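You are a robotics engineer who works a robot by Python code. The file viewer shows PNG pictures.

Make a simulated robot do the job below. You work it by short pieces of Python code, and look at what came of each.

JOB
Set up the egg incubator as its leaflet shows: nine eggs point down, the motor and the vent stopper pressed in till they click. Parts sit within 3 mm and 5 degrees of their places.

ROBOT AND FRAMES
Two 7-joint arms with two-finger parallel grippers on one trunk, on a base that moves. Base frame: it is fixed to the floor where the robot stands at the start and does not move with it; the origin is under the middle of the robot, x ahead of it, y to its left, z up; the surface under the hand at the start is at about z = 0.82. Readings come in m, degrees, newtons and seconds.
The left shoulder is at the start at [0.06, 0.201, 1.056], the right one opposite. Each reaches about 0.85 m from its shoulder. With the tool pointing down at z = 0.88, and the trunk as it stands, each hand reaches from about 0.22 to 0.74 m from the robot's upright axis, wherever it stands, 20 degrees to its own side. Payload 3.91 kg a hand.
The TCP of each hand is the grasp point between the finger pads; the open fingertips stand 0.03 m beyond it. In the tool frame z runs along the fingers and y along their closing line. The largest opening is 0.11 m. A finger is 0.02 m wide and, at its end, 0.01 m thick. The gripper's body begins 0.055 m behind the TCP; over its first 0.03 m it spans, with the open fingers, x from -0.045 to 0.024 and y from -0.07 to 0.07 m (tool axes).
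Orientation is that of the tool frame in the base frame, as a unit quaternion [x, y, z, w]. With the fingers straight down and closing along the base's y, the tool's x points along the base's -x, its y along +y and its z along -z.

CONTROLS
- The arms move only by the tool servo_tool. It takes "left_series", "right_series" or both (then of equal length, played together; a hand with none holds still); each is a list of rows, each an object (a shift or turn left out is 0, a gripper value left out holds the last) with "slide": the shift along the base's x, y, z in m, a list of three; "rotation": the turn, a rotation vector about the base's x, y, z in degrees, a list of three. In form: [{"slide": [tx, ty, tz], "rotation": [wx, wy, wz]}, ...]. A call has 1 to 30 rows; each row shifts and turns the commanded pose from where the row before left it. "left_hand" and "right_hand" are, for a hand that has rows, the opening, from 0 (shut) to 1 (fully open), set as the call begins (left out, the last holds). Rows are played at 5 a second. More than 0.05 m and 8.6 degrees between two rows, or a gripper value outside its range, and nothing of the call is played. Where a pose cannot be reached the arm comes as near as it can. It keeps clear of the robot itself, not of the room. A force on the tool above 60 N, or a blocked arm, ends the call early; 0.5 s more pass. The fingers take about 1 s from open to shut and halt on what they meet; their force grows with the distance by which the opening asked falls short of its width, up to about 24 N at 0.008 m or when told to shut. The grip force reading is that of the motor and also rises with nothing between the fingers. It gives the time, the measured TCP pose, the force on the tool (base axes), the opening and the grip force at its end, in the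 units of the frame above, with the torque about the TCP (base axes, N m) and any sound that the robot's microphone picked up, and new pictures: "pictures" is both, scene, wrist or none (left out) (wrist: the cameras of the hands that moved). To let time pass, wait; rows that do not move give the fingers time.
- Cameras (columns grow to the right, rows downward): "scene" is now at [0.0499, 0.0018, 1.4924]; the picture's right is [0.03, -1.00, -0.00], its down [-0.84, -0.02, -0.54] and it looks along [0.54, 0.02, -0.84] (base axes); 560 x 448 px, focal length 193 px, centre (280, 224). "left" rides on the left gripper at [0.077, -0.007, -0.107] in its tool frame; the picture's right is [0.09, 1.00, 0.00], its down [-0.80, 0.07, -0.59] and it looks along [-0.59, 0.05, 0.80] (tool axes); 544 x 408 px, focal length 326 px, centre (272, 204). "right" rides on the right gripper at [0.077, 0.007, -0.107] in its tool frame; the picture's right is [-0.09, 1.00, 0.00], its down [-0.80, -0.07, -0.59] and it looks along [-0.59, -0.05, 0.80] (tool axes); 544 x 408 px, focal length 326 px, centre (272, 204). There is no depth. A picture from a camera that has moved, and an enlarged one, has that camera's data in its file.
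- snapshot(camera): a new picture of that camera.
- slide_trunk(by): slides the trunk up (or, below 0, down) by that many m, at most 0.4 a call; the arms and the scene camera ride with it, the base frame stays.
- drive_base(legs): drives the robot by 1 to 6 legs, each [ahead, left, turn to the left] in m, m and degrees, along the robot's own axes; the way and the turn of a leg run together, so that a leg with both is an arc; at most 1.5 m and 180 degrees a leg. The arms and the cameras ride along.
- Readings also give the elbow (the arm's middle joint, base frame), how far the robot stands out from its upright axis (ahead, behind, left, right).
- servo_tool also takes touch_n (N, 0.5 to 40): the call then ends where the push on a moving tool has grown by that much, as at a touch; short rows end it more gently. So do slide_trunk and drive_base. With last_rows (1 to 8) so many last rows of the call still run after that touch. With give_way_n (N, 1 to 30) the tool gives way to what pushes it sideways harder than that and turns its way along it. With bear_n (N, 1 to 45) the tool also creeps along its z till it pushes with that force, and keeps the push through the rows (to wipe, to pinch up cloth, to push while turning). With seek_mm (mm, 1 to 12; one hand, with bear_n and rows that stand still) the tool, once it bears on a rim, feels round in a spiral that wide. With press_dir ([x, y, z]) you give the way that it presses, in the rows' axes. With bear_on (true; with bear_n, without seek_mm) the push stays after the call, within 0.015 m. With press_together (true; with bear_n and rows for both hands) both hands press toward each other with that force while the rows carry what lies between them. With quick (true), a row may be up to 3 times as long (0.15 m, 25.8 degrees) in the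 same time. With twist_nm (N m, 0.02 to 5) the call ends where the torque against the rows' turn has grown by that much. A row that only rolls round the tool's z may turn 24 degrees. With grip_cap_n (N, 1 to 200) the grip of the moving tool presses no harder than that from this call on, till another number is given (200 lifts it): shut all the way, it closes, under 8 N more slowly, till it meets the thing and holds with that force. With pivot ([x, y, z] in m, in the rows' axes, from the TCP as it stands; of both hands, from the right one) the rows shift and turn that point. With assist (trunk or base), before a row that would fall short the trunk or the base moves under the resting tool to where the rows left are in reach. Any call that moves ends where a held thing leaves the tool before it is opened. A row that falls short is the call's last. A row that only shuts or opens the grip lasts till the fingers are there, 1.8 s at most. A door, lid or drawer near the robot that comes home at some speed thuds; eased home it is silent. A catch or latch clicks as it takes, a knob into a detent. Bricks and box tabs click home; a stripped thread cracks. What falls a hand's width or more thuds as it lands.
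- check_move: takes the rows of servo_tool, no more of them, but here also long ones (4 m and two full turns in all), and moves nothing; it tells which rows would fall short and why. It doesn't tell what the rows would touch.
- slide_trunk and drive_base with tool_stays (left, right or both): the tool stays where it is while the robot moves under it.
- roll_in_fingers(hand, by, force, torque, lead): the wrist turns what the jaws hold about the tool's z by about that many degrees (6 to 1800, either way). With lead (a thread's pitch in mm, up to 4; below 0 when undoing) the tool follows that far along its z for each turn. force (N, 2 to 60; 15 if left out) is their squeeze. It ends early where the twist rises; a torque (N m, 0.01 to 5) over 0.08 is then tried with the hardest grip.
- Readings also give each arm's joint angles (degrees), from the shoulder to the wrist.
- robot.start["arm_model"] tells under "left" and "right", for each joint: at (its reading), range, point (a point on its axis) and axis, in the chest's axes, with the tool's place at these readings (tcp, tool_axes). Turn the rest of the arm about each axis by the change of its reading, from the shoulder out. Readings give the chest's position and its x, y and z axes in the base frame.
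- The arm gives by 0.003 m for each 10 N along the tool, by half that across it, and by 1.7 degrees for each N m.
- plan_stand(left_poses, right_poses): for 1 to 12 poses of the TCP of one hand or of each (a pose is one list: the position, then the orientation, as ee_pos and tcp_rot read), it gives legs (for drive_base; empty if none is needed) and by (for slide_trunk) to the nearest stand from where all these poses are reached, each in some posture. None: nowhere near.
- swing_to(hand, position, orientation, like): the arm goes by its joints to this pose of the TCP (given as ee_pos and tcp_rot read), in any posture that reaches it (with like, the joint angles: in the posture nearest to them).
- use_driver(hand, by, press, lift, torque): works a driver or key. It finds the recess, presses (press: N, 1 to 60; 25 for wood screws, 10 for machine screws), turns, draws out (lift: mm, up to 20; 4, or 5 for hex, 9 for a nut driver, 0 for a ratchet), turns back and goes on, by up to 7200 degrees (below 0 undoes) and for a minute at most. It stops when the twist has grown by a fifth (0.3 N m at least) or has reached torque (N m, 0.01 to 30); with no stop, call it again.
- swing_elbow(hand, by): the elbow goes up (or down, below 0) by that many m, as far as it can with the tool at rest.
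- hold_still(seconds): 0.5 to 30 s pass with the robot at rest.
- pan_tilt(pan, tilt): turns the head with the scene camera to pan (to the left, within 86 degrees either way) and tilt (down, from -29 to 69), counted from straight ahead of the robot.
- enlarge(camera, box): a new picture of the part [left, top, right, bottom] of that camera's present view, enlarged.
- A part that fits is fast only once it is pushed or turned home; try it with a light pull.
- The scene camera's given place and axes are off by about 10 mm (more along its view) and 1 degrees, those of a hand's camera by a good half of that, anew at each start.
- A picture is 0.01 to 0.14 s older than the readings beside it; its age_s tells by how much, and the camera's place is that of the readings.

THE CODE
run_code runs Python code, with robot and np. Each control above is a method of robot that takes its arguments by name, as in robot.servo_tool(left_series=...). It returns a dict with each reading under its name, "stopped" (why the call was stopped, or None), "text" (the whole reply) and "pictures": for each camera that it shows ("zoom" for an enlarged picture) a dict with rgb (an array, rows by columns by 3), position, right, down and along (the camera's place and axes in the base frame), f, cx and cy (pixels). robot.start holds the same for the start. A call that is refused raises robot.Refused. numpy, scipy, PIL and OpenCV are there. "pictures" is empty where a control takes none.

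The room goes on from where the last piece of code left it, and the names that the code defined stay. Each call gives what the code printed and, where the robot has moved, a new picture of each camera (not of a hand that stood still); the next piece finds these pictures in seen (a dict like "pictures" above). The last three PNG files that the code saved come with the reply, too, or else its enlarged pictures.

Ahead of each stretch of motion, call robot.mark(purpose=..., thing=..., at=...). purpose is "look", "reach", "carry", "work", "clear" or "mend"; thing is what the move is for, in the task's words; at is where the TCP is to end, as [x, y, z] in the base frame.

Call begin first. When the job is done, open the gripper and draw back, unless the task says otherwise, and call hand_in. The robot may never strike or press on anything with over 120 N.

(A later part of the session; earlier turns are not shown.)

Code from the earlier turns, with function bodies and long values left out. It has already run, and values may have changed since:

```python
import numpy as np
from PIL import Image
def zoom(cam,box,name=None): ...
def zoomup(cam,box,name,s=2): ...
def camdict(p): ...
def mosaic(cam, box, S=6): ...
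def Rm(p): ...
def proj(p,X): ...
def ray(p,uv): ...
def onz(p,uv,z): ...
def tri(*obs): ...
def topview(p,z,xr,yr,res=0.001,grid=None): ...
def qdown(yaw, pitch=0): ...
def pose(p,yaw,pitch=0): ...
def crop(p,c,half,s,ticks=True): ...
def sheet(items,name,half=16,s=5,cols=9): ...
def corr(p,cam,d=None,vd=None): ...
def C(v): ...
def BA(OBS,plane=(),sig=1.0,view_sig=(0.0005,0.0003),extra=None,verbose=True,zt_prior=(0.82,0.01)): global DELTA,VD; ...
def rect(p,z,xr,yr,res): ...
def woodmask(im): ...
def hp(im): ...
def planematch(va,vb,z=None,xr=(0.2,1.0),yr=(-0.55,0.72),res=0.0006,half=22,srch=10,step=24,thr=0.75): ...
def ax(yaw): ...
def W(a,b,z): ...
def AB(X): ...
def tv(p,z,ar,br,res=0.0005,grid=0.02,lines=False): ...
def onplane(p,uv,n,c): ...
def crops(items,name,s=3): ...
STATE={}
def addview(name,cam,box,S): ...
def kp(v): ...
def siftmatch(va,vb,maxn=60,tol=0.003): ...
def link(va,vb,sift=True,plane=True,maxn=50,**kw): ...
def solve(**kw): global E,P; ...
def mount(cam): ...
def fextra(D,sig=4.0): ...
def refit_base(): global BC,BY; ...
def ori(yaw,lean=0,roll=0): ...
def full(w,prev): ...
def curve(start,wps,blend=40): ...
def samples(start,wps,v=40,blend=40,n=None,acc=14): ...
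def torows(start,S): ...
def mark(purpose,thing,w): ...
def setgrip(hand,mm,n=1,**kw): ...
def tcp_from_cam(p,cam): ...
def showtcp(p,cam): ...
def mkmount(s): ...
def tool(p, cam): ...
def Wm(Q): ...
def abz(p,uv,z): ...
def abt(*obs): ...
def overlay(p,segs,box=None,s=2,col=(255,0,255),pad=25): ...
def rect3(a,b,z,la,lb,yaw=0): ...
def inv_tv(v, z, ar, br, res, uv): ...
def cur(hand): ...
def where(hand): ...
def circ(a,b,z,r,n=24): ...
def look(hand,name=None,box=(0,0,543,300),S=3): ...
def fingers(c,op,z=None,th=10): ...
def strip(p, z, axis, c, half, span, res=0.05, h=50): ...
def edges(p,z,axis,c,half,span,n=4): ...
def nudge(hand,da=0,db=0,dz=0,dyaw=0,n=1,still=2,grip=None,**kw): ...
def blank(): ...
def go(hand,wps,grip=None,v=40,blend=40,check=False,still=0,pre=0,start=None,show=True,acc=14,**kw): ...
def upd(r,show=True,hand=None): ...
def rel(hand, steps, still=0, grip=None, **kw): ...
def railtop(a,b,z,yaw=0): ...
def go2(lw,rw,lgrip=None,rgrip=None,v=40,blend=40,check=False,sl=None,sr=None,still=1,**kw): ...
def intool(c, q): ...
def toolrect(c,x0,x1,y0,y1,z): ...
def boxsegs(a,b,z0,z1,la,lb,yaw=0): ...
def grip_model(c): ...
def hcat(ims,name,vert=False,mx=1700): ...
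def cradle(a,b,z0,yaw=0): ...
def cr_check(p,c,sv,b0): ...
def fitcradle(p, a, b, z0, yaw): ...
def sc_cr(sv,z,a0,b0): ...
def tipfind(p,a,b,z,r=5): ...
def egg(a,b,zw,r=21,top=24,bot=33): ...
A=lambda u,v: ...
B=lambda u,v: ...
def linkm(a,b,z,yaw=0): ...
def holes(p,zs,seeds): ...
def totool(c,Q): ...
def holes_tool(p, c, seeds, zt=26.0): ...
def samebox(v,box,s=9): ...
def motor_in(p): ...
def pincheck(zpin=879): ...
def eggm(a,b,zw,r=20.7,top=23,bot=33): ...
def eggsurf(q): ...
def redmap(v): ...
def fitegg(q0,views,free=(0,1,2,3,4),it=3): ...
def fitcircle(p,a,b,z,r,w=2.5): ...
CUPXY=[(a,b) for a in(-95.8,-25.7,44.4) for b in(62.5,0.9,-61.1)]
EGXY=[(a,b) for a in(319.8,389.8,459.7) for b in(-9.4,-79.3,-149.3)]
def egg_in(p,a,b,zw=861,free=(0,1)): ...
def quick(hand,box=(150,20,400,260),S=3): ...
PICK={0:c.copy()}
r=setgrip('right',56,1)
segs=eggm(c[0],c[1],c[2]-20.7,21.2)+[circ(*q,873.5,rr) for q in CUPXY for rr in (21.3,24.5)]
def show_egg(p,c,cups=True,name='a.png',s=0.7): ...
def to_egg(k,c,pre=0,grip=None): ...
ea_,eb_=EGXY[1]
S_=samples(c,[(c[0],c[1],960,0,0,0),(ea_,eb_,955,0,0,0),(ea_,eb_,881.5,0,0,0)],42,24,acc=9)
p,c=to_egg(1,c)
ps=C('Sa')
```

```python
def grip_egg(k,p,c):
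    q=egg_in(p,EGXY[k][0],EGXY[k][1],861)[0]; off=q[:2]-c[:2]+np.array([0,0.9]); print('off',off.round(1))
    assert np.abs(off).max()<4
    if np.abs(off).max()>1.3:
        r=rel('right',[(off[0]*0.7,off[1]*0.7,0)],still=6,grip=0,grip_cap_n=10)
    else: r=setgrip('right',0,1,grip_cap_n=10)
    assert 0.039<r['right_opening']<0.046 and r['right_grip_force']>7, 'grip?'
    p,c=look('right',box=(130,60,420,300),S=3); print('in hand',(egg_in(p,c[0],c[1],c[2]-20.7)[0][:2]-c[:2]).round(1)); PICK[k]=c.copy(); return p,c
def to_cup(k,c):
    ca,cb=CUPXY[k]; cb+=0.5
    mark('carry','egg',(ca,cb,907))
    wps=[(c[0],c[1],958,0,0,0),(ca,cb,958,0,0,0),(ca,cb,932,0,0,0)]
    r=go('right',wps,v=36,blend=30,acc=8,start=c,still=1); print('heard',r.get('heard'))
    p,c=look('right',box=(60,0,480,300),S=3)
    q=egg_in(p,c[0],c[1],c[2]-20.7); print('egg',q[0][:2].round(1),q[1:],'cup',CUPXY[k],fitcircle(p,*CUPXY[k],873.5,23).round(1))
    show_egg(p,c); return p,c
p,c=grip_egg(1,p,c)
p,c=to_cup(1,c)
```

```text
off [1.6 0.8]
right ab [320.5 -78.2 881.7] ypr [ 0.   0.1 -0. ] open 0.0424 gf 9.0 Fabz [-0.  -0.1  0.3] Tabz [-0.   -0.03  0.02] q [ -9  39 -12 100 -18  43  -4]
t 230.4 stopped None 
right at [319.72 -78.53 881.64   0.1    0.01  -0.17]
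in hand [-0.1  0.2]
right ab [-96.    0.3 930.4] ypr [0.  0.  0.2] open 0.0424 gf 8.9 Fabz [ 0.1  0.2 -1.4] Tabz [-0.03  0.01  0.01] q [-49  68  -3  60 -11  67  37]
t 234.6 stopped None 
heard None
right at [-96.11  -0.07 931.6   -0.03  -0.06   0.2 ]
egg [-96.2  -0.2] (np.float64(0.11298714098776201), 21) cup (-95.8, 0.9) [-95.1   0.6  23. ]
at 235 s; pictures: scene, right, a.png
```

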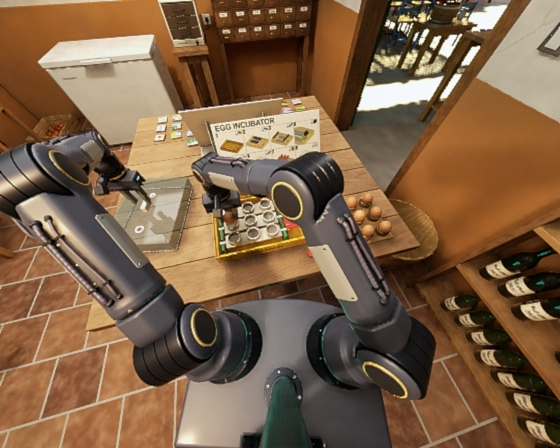

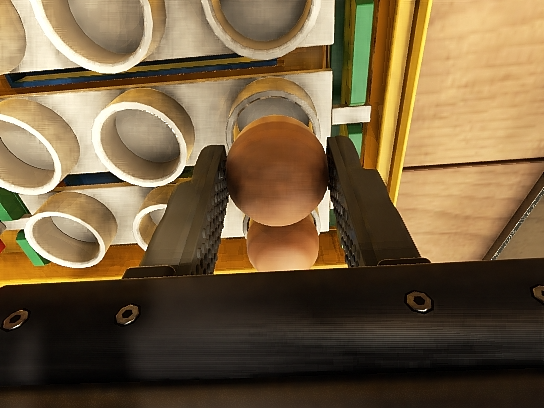

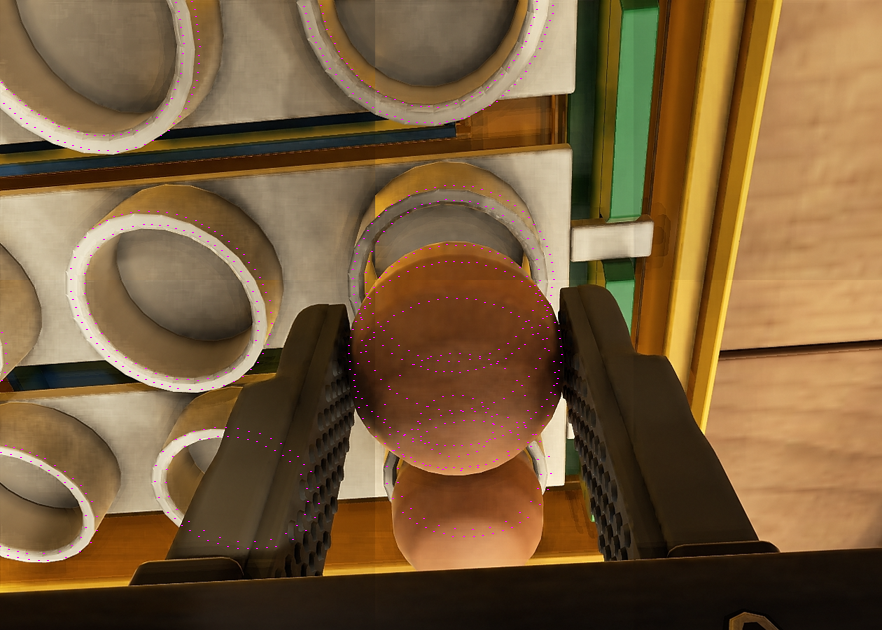

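```python
def lower_egg(k,c,d=(0,0)):
    zt=PICK[k][2]+25.0; D=c[2]-zt
    steps=[(d[0],d[1],-5)]+[(0,0,-x) for x in np.array([5,5,4,3,2])*(D-5-1.5)/19]+[(0,0,-1.5),(0,0,-1.0),(0,0,-1.0),(0,0,-1.0),(0,0,-1.0)]
    r=rel('right',steps,touch_n=1.5); print('heard',r.get('heard'))
    p,c=look('right',box=(60,0,480,300),S=3); print('above pick',(c[2]-PICK[k][2]).round(1)); show_egg(p,c); return p,c,r
p,c,r=lower_egg(1,c,(0.7,0.0))
```

```text
right ab [-94.2   2.  907.8] ypr [ 0.  -0.1  0.2] open 0.0424 gf 8.9 Fabz [0.2 0.6 0.2] Tabz [-0.    0.01  0.01] q [-48  69  -4  62 -11  64  37]
t 236.7 stopped stopped in row 8 (right hand): the force on the tool changed by as much as was asked; the commanded pose now lies on the row's line, as far along as the tool got 
heard None
right at [-95.23   0.28 906.8   -0.04   0.08   0.12]
above pick 25.2
at 237 s; pictures: scene, right, a.png
```

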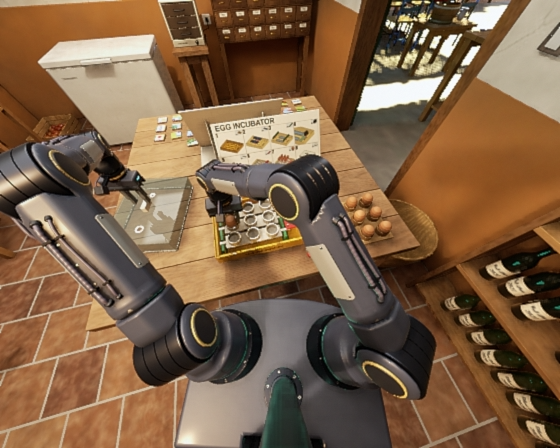

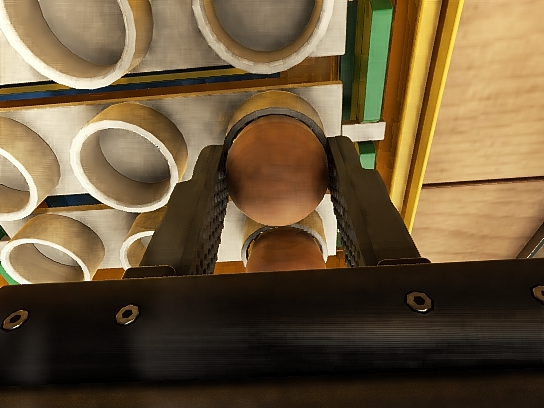

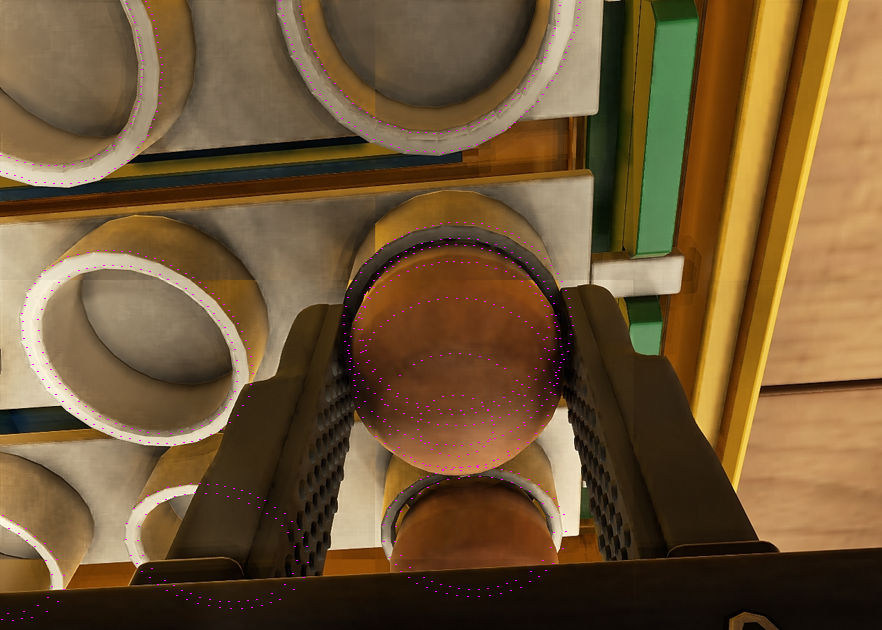

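```python
def release(c):
    mark('clear','egg',(c[0],c[1],956)); r=setgrip('right',56,1); print('heard',r.get('heard')); return cur('right')
def base_check(name='Sa'):
    addview(name,'scene',[200,170,320,280],6); ps=C(name); print('motor pin',tipfind(ps,132.3,0.2,879,3)); return Image.fromarray(ps['rgb'])
c=release(c)
p,c=to_egg(2,c); im1=Image.open('a.png').copy(); im2=base_check()
p,c=grip_egg(2,p,c)
p,c=to_cup(2,c)
hcat([im1,im2],'b.png')
```

```text
right ab [-94.2   2.  908. ] ypr [0.  0.  0.2] open 0.0564 gf 0.1 Fabz [ 0.5 -0.2 -0.1] Tabz [0.01 0.04 0.03] q [-48  69  -4  62 -11  64  37]
t 237.5 stopped None 
heard None
right ab [ 322.5 -150.3  880.2] ypr [0.  0.  0.2] open 0.0564 gf 0.0 Fabz [ 0.6 -0.4 -0.7] Tabz [0.02 0.01 0.  ] q [ -8  31 -15 114 -21  37  -4]
t 241.5 stopped None 
heard None
right at [ 322.07 -149.19  881.54   -0.13   -0.03    0.17]
egg (array([ 320.8131, -148.3062,  861.    ,   21.2   ,   23.3   ,   33.    ]), np.float64(0.13288965364495947), 19) off [-1.3  0.9]
motor pin [132.1  -0.  879. ]
off [-1.3  1.8]
right ab [ 321.2 -147.1  881.8] ypr [-0.1 -0.  -0.1] open 0.0424 gf 8.9 Fabz [ 0.  -0.   0.2] Tabz [-0.01 -0.05  0.  ] q [ -9  31 -15 114 -21  36  -3]
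t 242.9 stopped None 
right at [ 319.92 -149.39  881.86   -0.12   -0.04   -0.04]
in hand [-0.2 -0.2]
right ab [-94.6 -57.4 932.1] ypr [-0.1  0.1 -0. ] open 0.0425 gf 9.5 Fabz [ 0.4 -0.5  0.1] Tabz [-0.02 -0.01 -0.02] q [-52  60  -2  76 -12  60  42]
t 247.1 stopped None 
heard None
right at [-94.63 -57.97 931.34  -0.11   0.03  -0.  ]
egg [-94.5 -59.4] (np.float64(0.09707790235001794), 15) cup (-95.8, -61.1) [-96.7 -61.3  24. ]
at 247 s; pictures: scene, right, a.png, b.png
```

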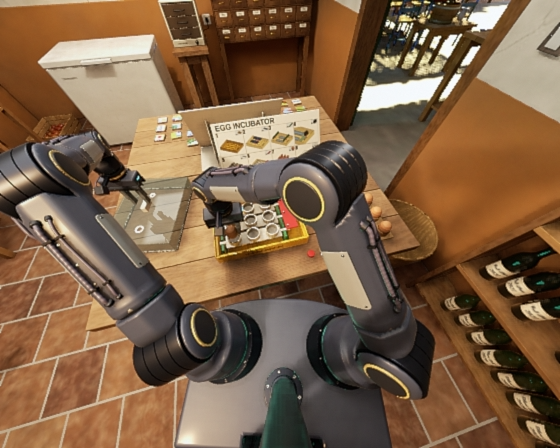

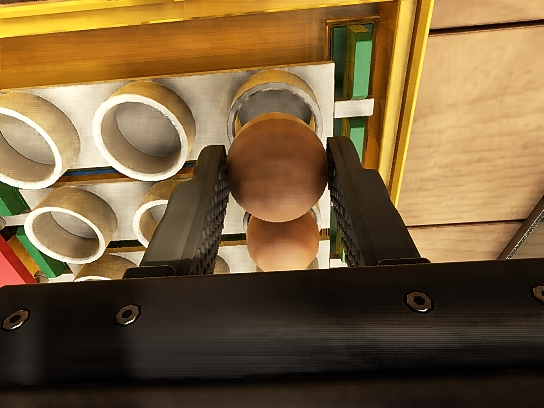

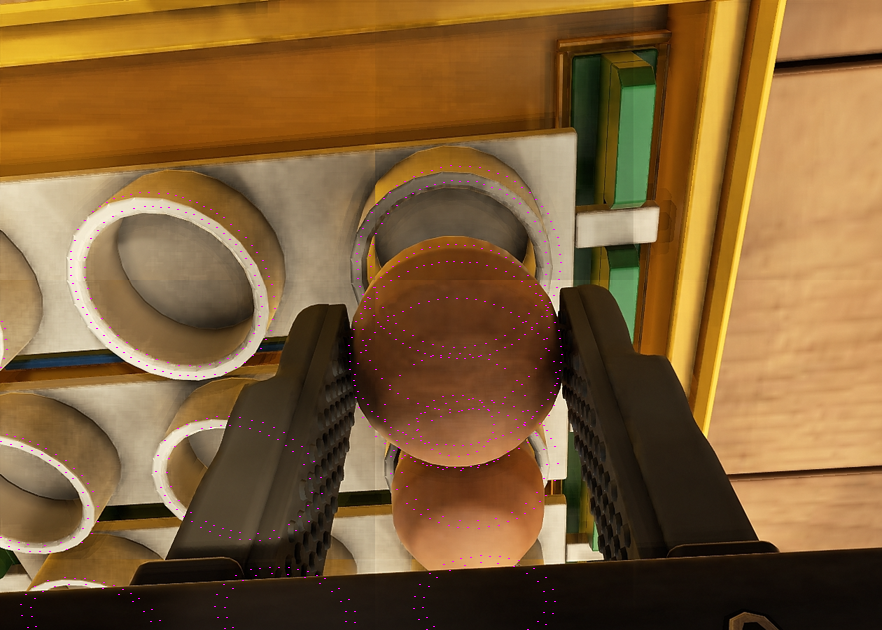

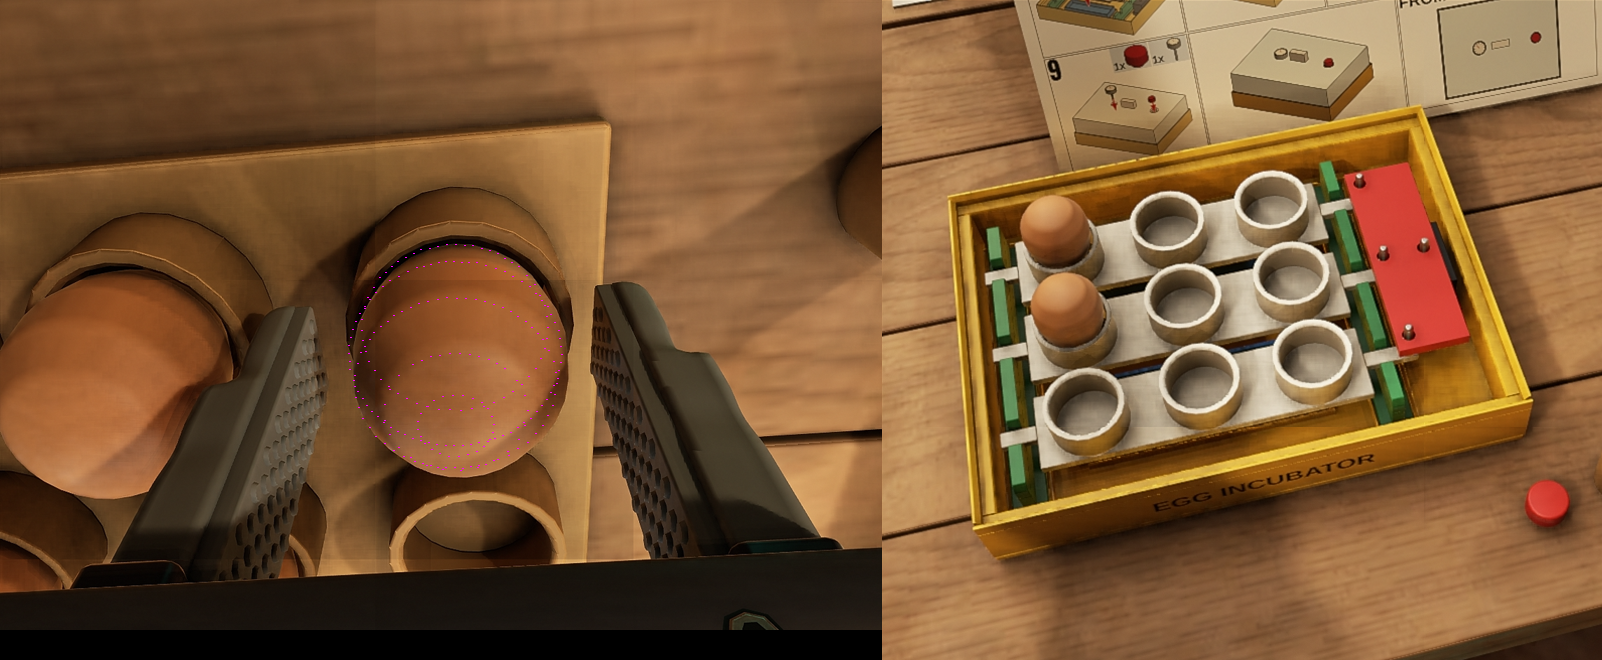

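```python
p,c,r=lower_egg(2,c,(-1.7,-2.5))
print(egg_in(p,c[0],c[1],c[2]-20.7))
```

```text
right ab [-98.1 -60.5 909.5] ypr [-0.1  0.   0. ] open 0.0425 gf 8.8 Fabz [-0.5 -0.  -0.1] Tabz [0.   0.02 0.  ] q [-52  62  -2  77 -12  57  43]
t 249.1 stopped stopped in row 7 (right hand): the force on the tool changed by as much as was asked; the commanded pose now lies on the row's line, as far along as the tool got 
heard None
right at [-99.42 -60.68 909.65  -0.05  -0.04  -0.04]
above pick 27.8
(array([-99.3115, -61.9991, 888.9491,  21.2   ,  23.3   ,  33.    ]), np.float64(0.18091837886363488), 21)
at 249 s; pictures: scene, right, a.png
```

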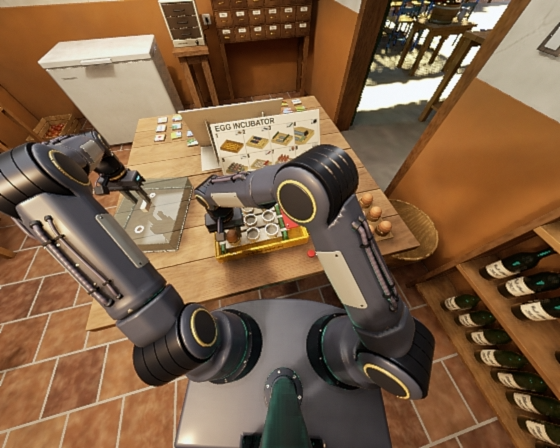

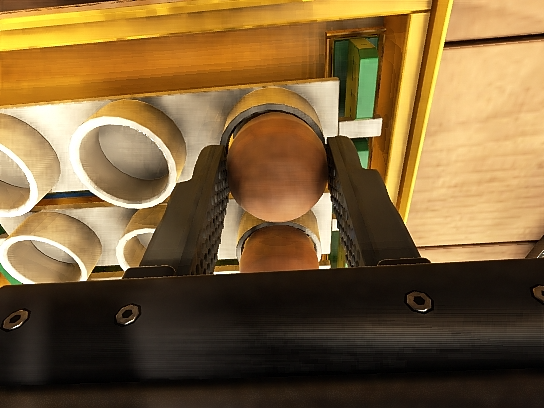

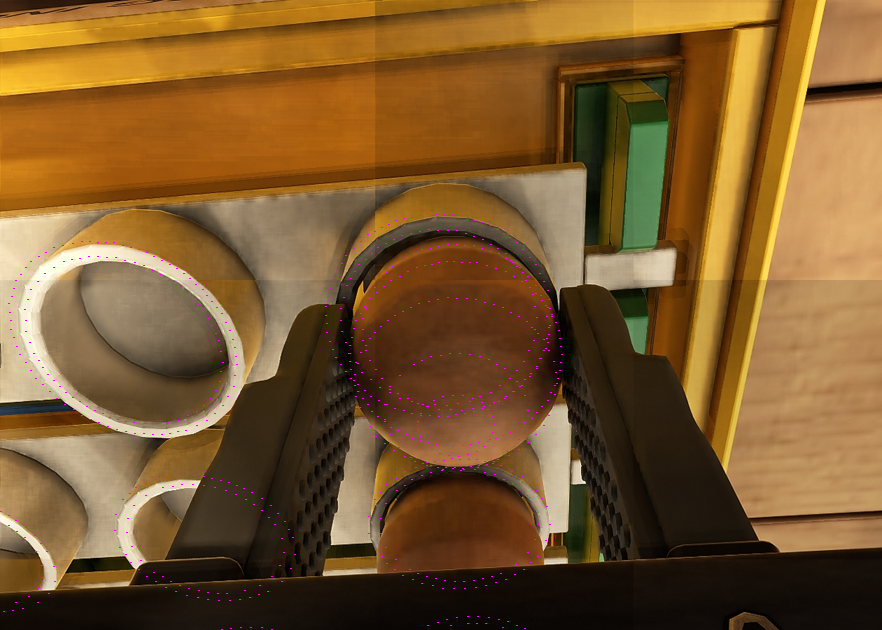

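```python
print(fitcircle(p,-27.2,-60.3,873.5,23).round(1), fitcircle(p,-97.3,-60.3,873.5,23).round(1))
print(egg_in(p,c[0],c[1],c[2]-20.7,free=(0,1,2)))
for v in ['E1g','E1o','E1d']:
    pp=C(v); cc=tool(pp,'right'); q=egg_in(pp,cc[0],cc[1],cc[2]-20.7,free=(0,1,2)); print(v,(q[0][:3]-cc[:3]).round(1),q[1:])
q=egg_in(p,c[0],c[1],c[2]-20.7,free=(0,1,2)); print('now',(q[0][:3]-c[:3]).round(1),q[1:])
z=zoom('right',[210,70,350,175]); hcat([Image.fromarray(z['rgb'])],'a.png')
```

```text
[-27.9 -59.6  22.8] [-97.5 -61.5  24. ]
(array([-99.2389, -61.5078, 888.073 ,  21.2   ,  23.3   ,  33.    ]), np.float64(0.1847521715196928), 21)
E1g [  0.  -3. -15.] (np.float64(0.0701385995234295), 19)
E1o [ -0.1  -1.6 -19.2] (np.float64(0.07963448483835292), 24)
E1d [-0.1 -5.5 -6.2] (np.float64(0.20443162595918052), 10)
now [  0.2  -0.8 -21.6] (np.float64(0.1847521715196928), 21)
at 249 s; pictures: a.png
```

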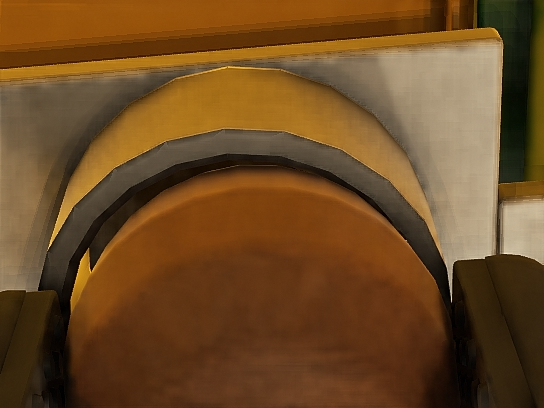

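```python
r=rel('right',[(1.0,1.3,0),(0,0,-1),(0,0,-1),(0,0,-1),(0,0,-0.7)],touch_n=1.5); print(r.get('heard'))
p,c=look('right',box=(60,0,480,300),S=3); print('above pick',(c[2]-PICK[2][2]).round(1)); show_egg(p,c)
print(fitcircle(p,-27.2,-60.3,873.5,23).round(1), egg_in(p,c[0],c[1],c[2]-21.6))
```

```text
right ab [-97.6 -60.4 909.3] ypr [-0.1  0.1 -0. ] open 0.0425 gf 8.5 Fabz [0.  1.4 0.7] Tabz [0.   0.02 0.02] q [-52  62  -2  77 -12  57  43]
t 250.2 stopped stopped in row 3 (right hand): the force on the tool changed by as much as was asked; the commanded pose now lies on the row's line, as far along as the tool got 
None
right at [-98.   -60.76 908.45  -0.09   0.04  -0.02]
above pick 26.6
[-27.8 -61.1  22.5] (array([-97.9134, -61.5375, 886.8519,  21.2   ,  23.3   ,  33.    ]), np.float64(0.10860374555636962), 26)
at 250 s; pictures: scene, a.png
```

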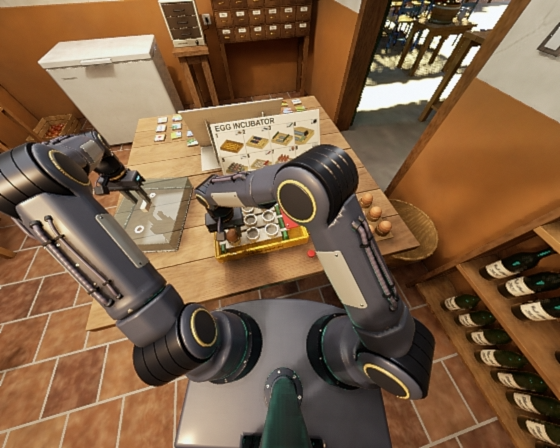

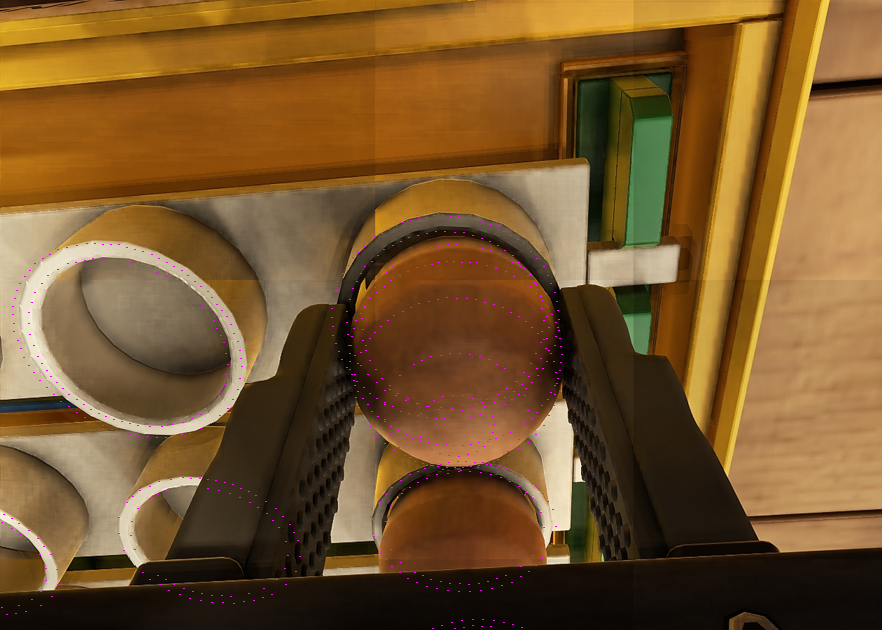

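```python
c=release(c)
p,c=look('right',box=(60,0,480,300),S=3); show_egg(p,c)
print(fitcircle(p,-27.2,-60.3,873.5,23).round(1), egg_in(p,c[0],c[1],c[2]-21.6),egg_in(p,c[0],c[1],c[2]-21.6,free=(0,1,2)))
```

```text
right ab [-97.5 -58.2 909.9] ypr [-0.1  0.1 -0.1] open 0.0565 gf 0.1 Fabz [-0.2 -0.1 -0.4] Tabz [ 0.02 -0.03  0.  ] q [-52  62  -2  76 -12  57  42]
t 250.9 stopped None 
heard None
right at [-98.69 -59.21 910.01  -0.11   0.    -0.1 ]
[-27.6 -60.2  22.4] (array([-97.354 , -60.2512, 888.4123,  21.2   ,  23.3   ,  33.    ]), np.float64(0.08472487591864764), 24) (array([-97.3777, -60.2044, 888.3046,  21.2   ,  23.3   ,  33.    ]), np.float64(0.00551961390013986), 24)
at 251 s; pictures: scene, right, a.png
```

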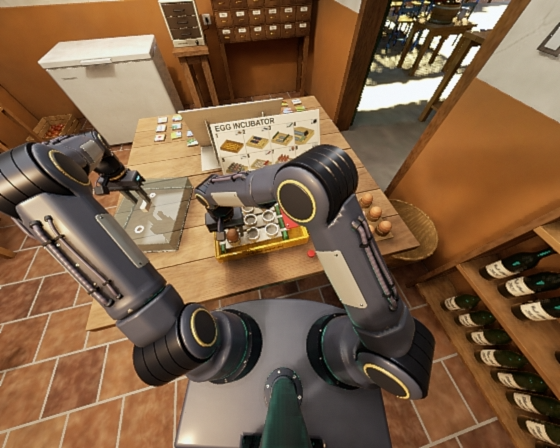

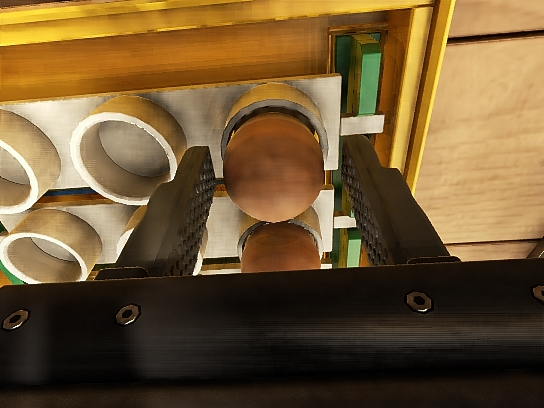

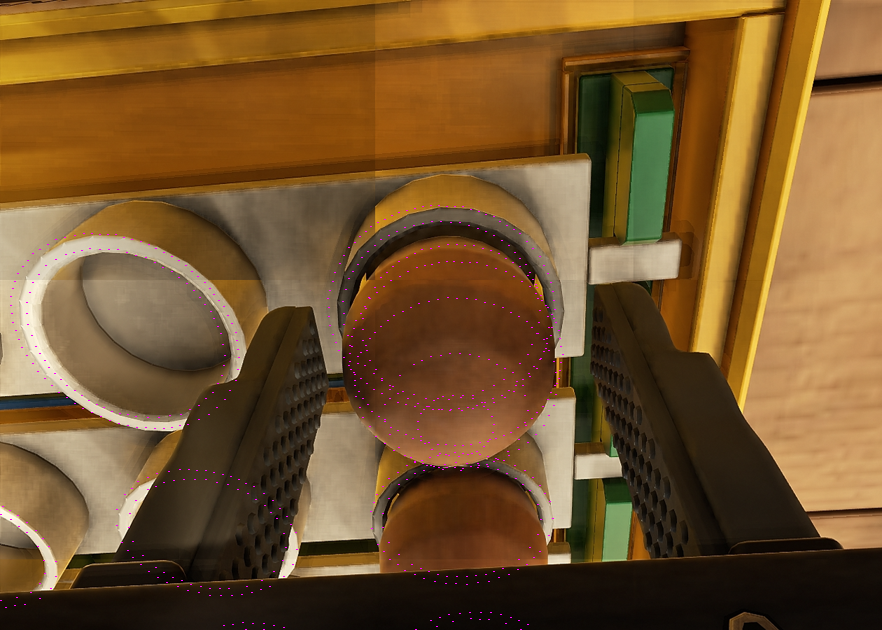

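```python
def to_egg(k,c,pre=0,grip=None):
    ea_,eb_=EGXY[k]; eb_+=1.0; ea_+=0.4
    mark('reach','egg',(ea_,eb_,881.5))
    wps=[(c[0],c[1],960,0,0,0),(ea_,eb_,955,0,0,0),(ea_,eb_,881.5,0,0,0)]
    r=go('right',wps,v=42,blend=24,acc=9,start=c,still=1,pre=pre,grip=grip)
    print('heard',r.get('heard'))
    p,c=look('right',box=(60,0,480,300),S=3)
    q=egg_in(p,ea_,eb_,861); print('egg',q[0][:2].round(1),q[1:],'off',(q[0][:2]-c[:2]).round(1))
    show_egg(p,c,False); return p,c
def curavg(hand,c):
    e=AB(np.array(STATE[hand+'_ee_pos']))*1e3; c=c.copy(); c[:3]=(c[:3]+e)/2; return c
def fetch(k,c):
    p,c=to_egg(k,curavg('right',c)); im1=Image.open('a.png').copy(); im2=base_check()
    p,c=grip_egg(k,p,c)
    p,c=to_cup(k,curavg('right',c))
    hcat([im1,im2],'b.png'); return p,c
p,c=fetch(3,c)
```

```text
right ab [391.7  -8.8 883.1] ypr [ 0.   0.1 -0. ] open 0.0565 gf 0.1 Fabz [0.8 0.  0. ] Tabz [-0.01 -0.04  0.02] q [  0  48  -9  76 -16  55 -13]
t 255.0 stopped None 
heard None
right at [390.97  -9.31 882.95  -0.1   -0.12  -0.06]
egg [389.3  -9.4] (np.float64(0.11307364488203767), 18) off [-1.7 -0.1]
motor pin [132.1   0.  879. ]
off [-1.7  0.8]
right ab [391.1  -7.  883.9] ypr [0.4 0.  0.2] open 0.0423 gf 8.4 Fabz [-0.1 -0.   0.1] Tabz [-0.01  0.03 -0.02] q [  0  48  -9  76 -16  55 -13]
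t 256.5 stopped None 
right at [390.34  -7.83 882.68   0.42  -0.07   0.26]
in hand [-0.2 -2. ]
right ab [-24.8  61.9 931.1] ypr [-0.2 -0.2 -0.1] open 0.0423 gf 9.0 Fabz [-0.1 -0.8 -0.3] Tabz [0.   0.02 0.04] q [-40  70  -4  51 -13  71  28]
t 260.8 stopped None 
heard None
right at [-26.43  62.87 930.55  -0.14   0.24  -0.18]
egg [-26.5  61.1] (np.float64(0.10159653985902883), 27) cup (-25.7, 62.5) [-25.7  61.6  21.6]
at 261 s; pictures: scene, right, a.png, b.png
```

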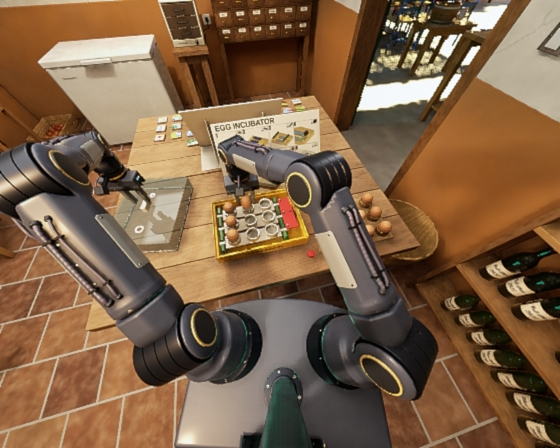

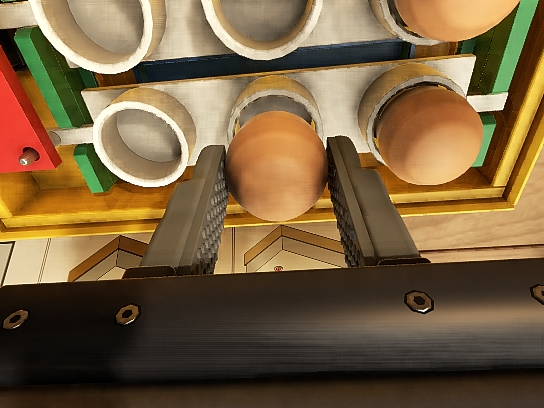

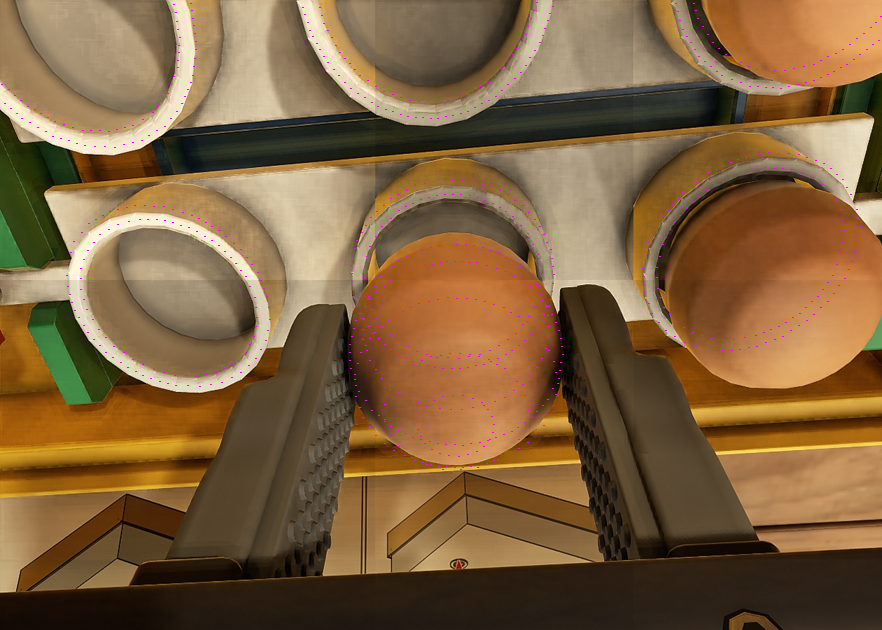

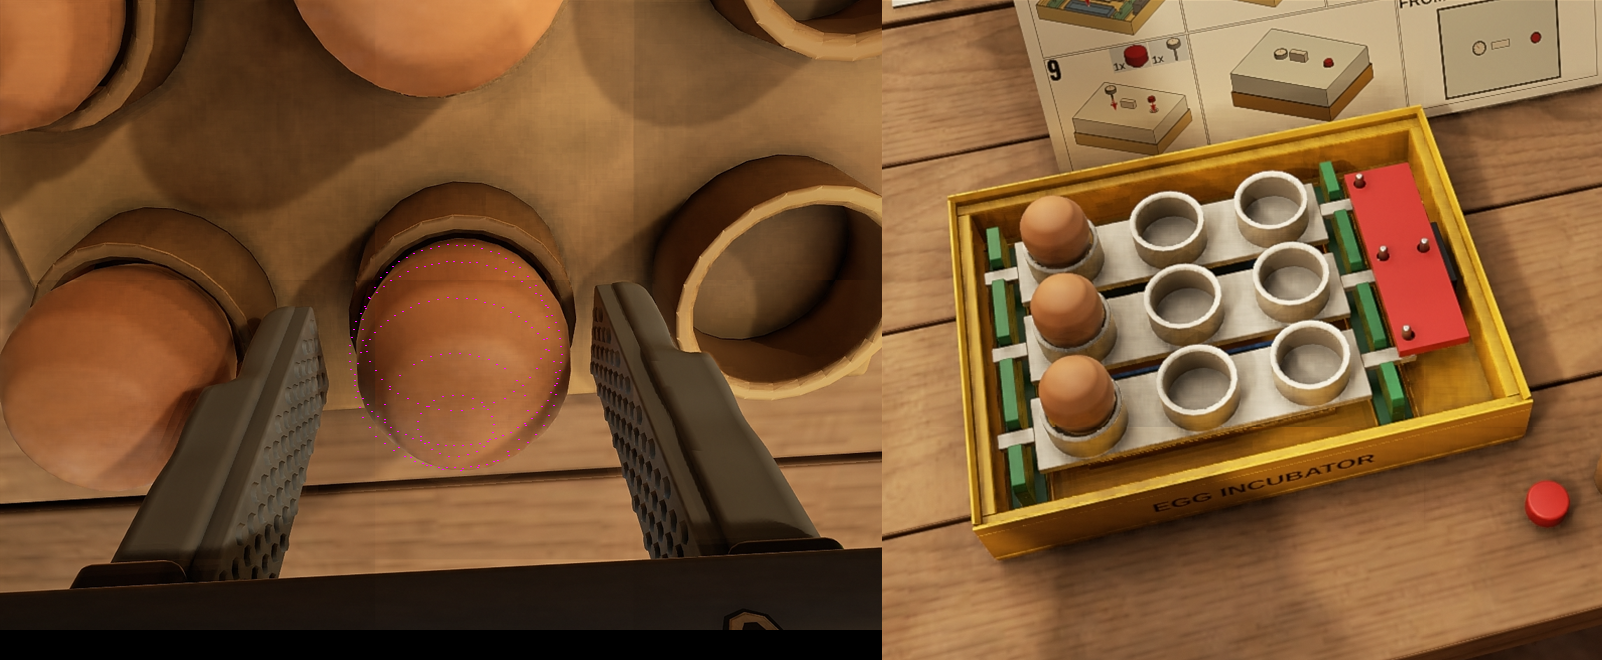

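```python
p,c,r=lower_egg(3,c,(0.6,0.3))
print(fitcircle(p,*CUPXY[6],873.5,23).round(1),CUPXY[6], egg_in(p,c[0],c[1],c[2]-21.6))
```

```text
right ab [-24.8  63.3 909.1] ypr [-0.2 -0.2 -0.1] open 0.0423 gf 8.8 Fabz [-1.4 -0.3 -0.6] Tabz [-0.05  0.02  0.  ] q [-39  72  -4  52 -13  69  28]
t 262.9 stopped stopped in row 8 (right hand): the force on the tool changed by as much as was asked; the commanded pose now lies on the row's line, as far along as the tool got 
heard None
right at [-24.52  64.08 908.54  -0.27   0.17  -0.09]
above pick 25.9
[45.2 64.5 22.6] (44.4, 62.5) (array([-24.4338,  62.7786, 886.9358,  21.2   ,  23.3   ,  33.    ]), np.float64(0.20909227629273192), 18)
at 263 s; pictures: scene, right, a.png
```

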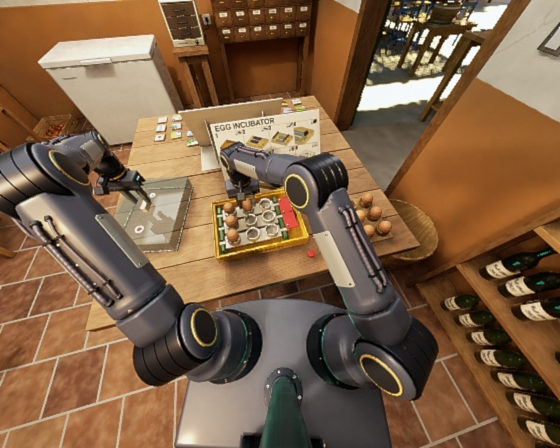

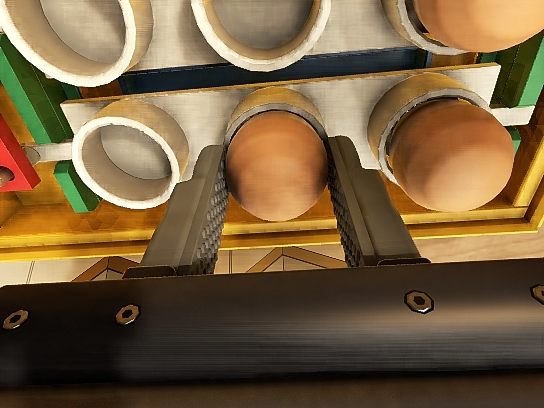

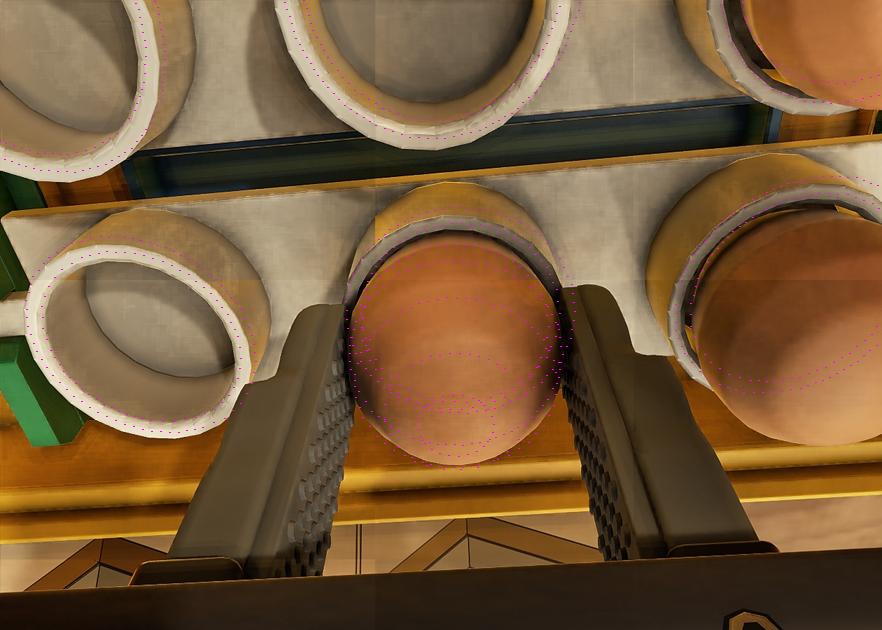

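```python
c=release(c)
p,c=fetch(4,c)
for j in (7,): print(fitcircle(p,*CUPXY[j],873.5,23).round(1),CUPXY[j])
```

```text
right ab [-26.   62.9 909.4] ypr [-0.2 -0.1 -0.1] open 0.0565 gf 0.0 Fabz [ 0.1  0.4 -0. ] Tabz [-0.01  0.02  0.02] q [-40  72  -4  52 -13  69  28]
t 263.6 stopped None 
heard None
right ab [390.3 -76.5 880.1] ypr [0. 0. 0.] open 0.0565 gf 0.0 Fabz [-0.5  0.3  0.2] Tabz [-0.    0.01  0.  ] q [  1  39 -11  93 -18  46 -13]
t 267.5 stopped None 
heard None
right at [389.48 -76.81 878.99  -0.1    0.06  -0.01]
egg [389.7 -79.1] (np.float64(0.10644271394261579), 24) off [ 0.2 -2.3]
motor pin [132.   -0.1 879. ]
off [ 0.2 -1.4]
right ab [389.9 -78.2 880.8] ypr [-0.1  0.2 -0.1] open 0.0427 gf 9.0 Fabz [-0.  -0.1  0.4] Tabz [-0.02 -0.05 -0.06] q [  1  39 -11  93 -18  47 -13]
t 269.1 stopped None 
right at [391.11 -77.47 879.89  -0.09  -0.25  -0.2 ]
in hand [-0.3  0.3]
right ab [-26.5   1.3 931.1] ypr [ 0.4 -0.1  0.4] open 0.0427 gf 9.0 Fabz [-0.5  0.2 -0.9] Tabz [ 0.01 -0.01  0.01] q [-43  60  -3  71 -14  62  32]
t 273.2 stopped None 
heard None
right at [-26.77   1.57 931.45   0.25   0.22   0.39]
egg [-26.9   1.3] (np.float64(0.2188382669090234), 29) cup (-25.7, 0.9) [-26.2   0.2  21.8]
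[43.7  2.4 22.8] (44.4, 0.9)
at 273 s; pictures: scene, right, a.png, b.png
```

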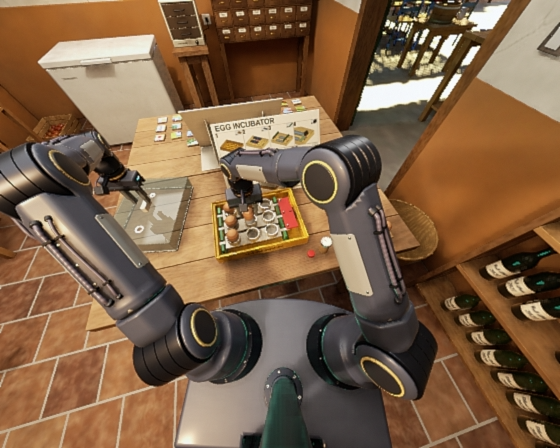

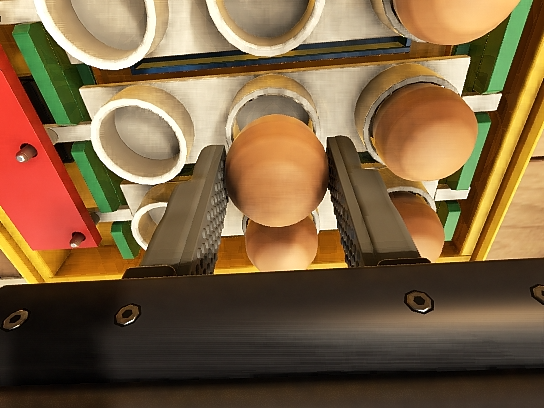

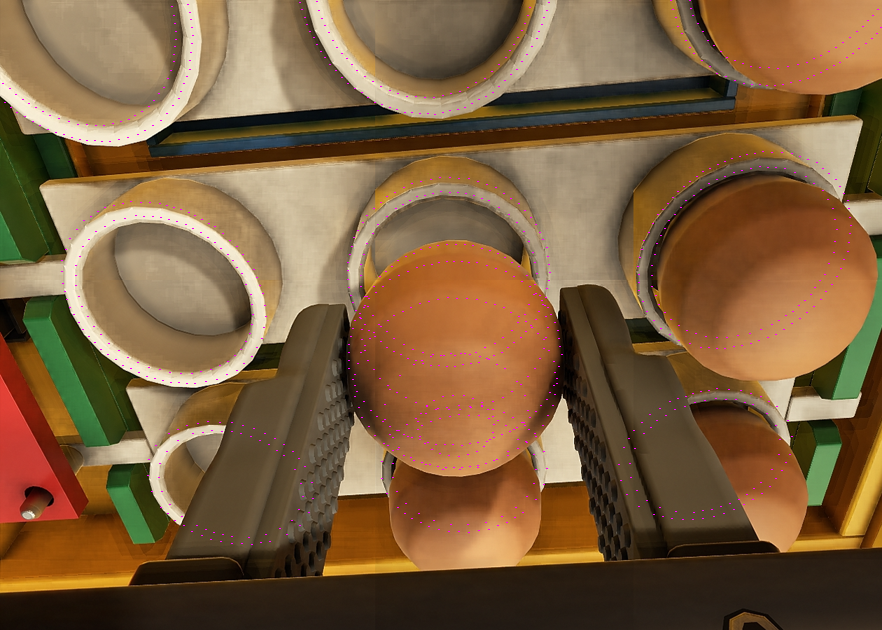

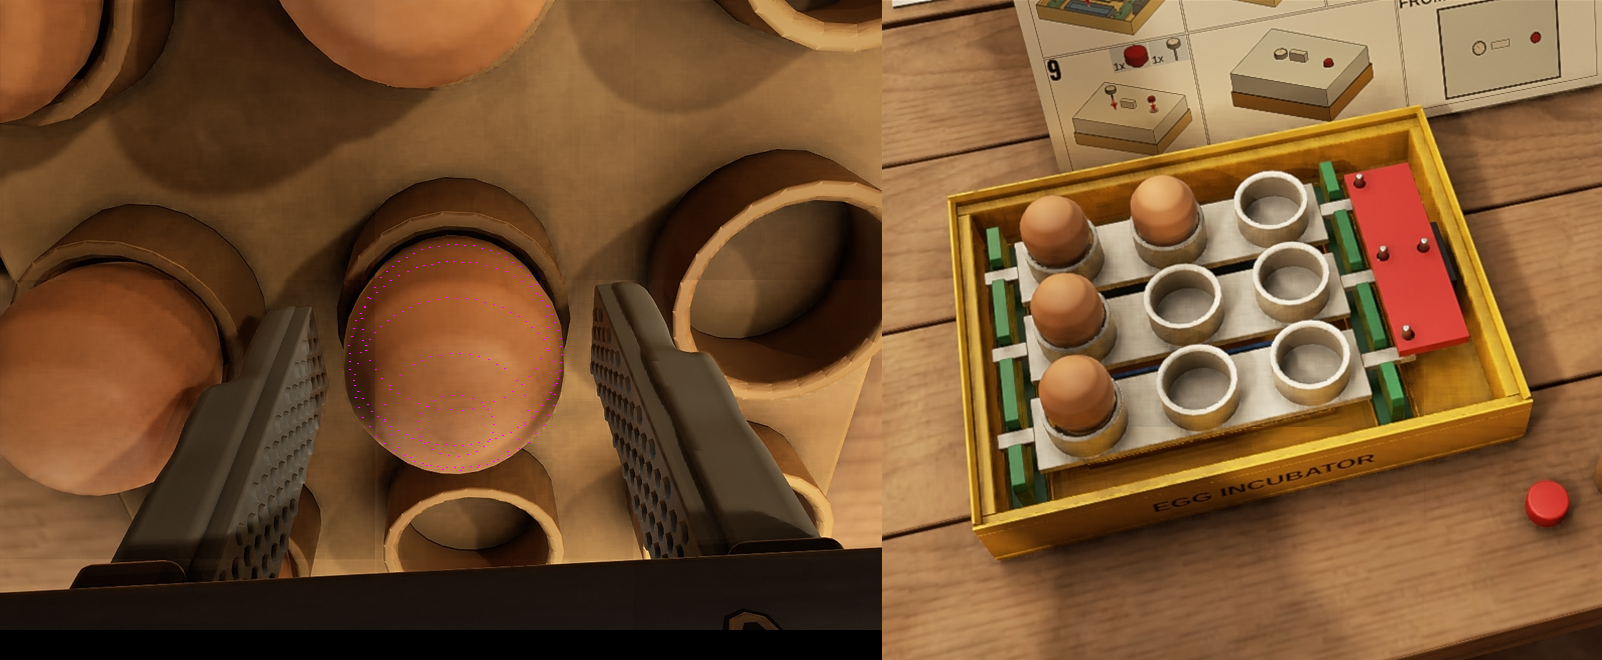

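```python
PICK[4][2]=880.3
p,c,r=lower_egg(4,c,(0.5,-1.0))
print(fitcircle(p,*CUPXY[7],873.5,23).round(1),CUPXY[7], egg_in(p,c[0],c[1],c[2]-19.5))
```

```text
right ab [-24.7  -0.5 906.7] ypr [ 0.4 -0.1  0.4] open 0.0427 gf 8.6 Fabz [-0.3  0.7 -0.5] Tabz [-0.    0.01  0.  ] q [-42  62  -4  72 -14  59  32]
t 275.4 stopped stopped in row 8 (right hand): the force on the tool changed by as much as was asked; the commanded pose now lies on the row's line, as far along as the tool got 
heard None
right at [-24.65   0.45 906.48   0.3    0.17   0.43]
above pick 26.2
[44.6  1.9 23. ] (44.4, 0.9) (array([-24.864 ,  -0.1438, 886.9802,  21.2   ,  23.3   ,  33.    ]), np.float64(0.16120057968773943), 30)
at 275 s; pictures: scene, right, a.png
```

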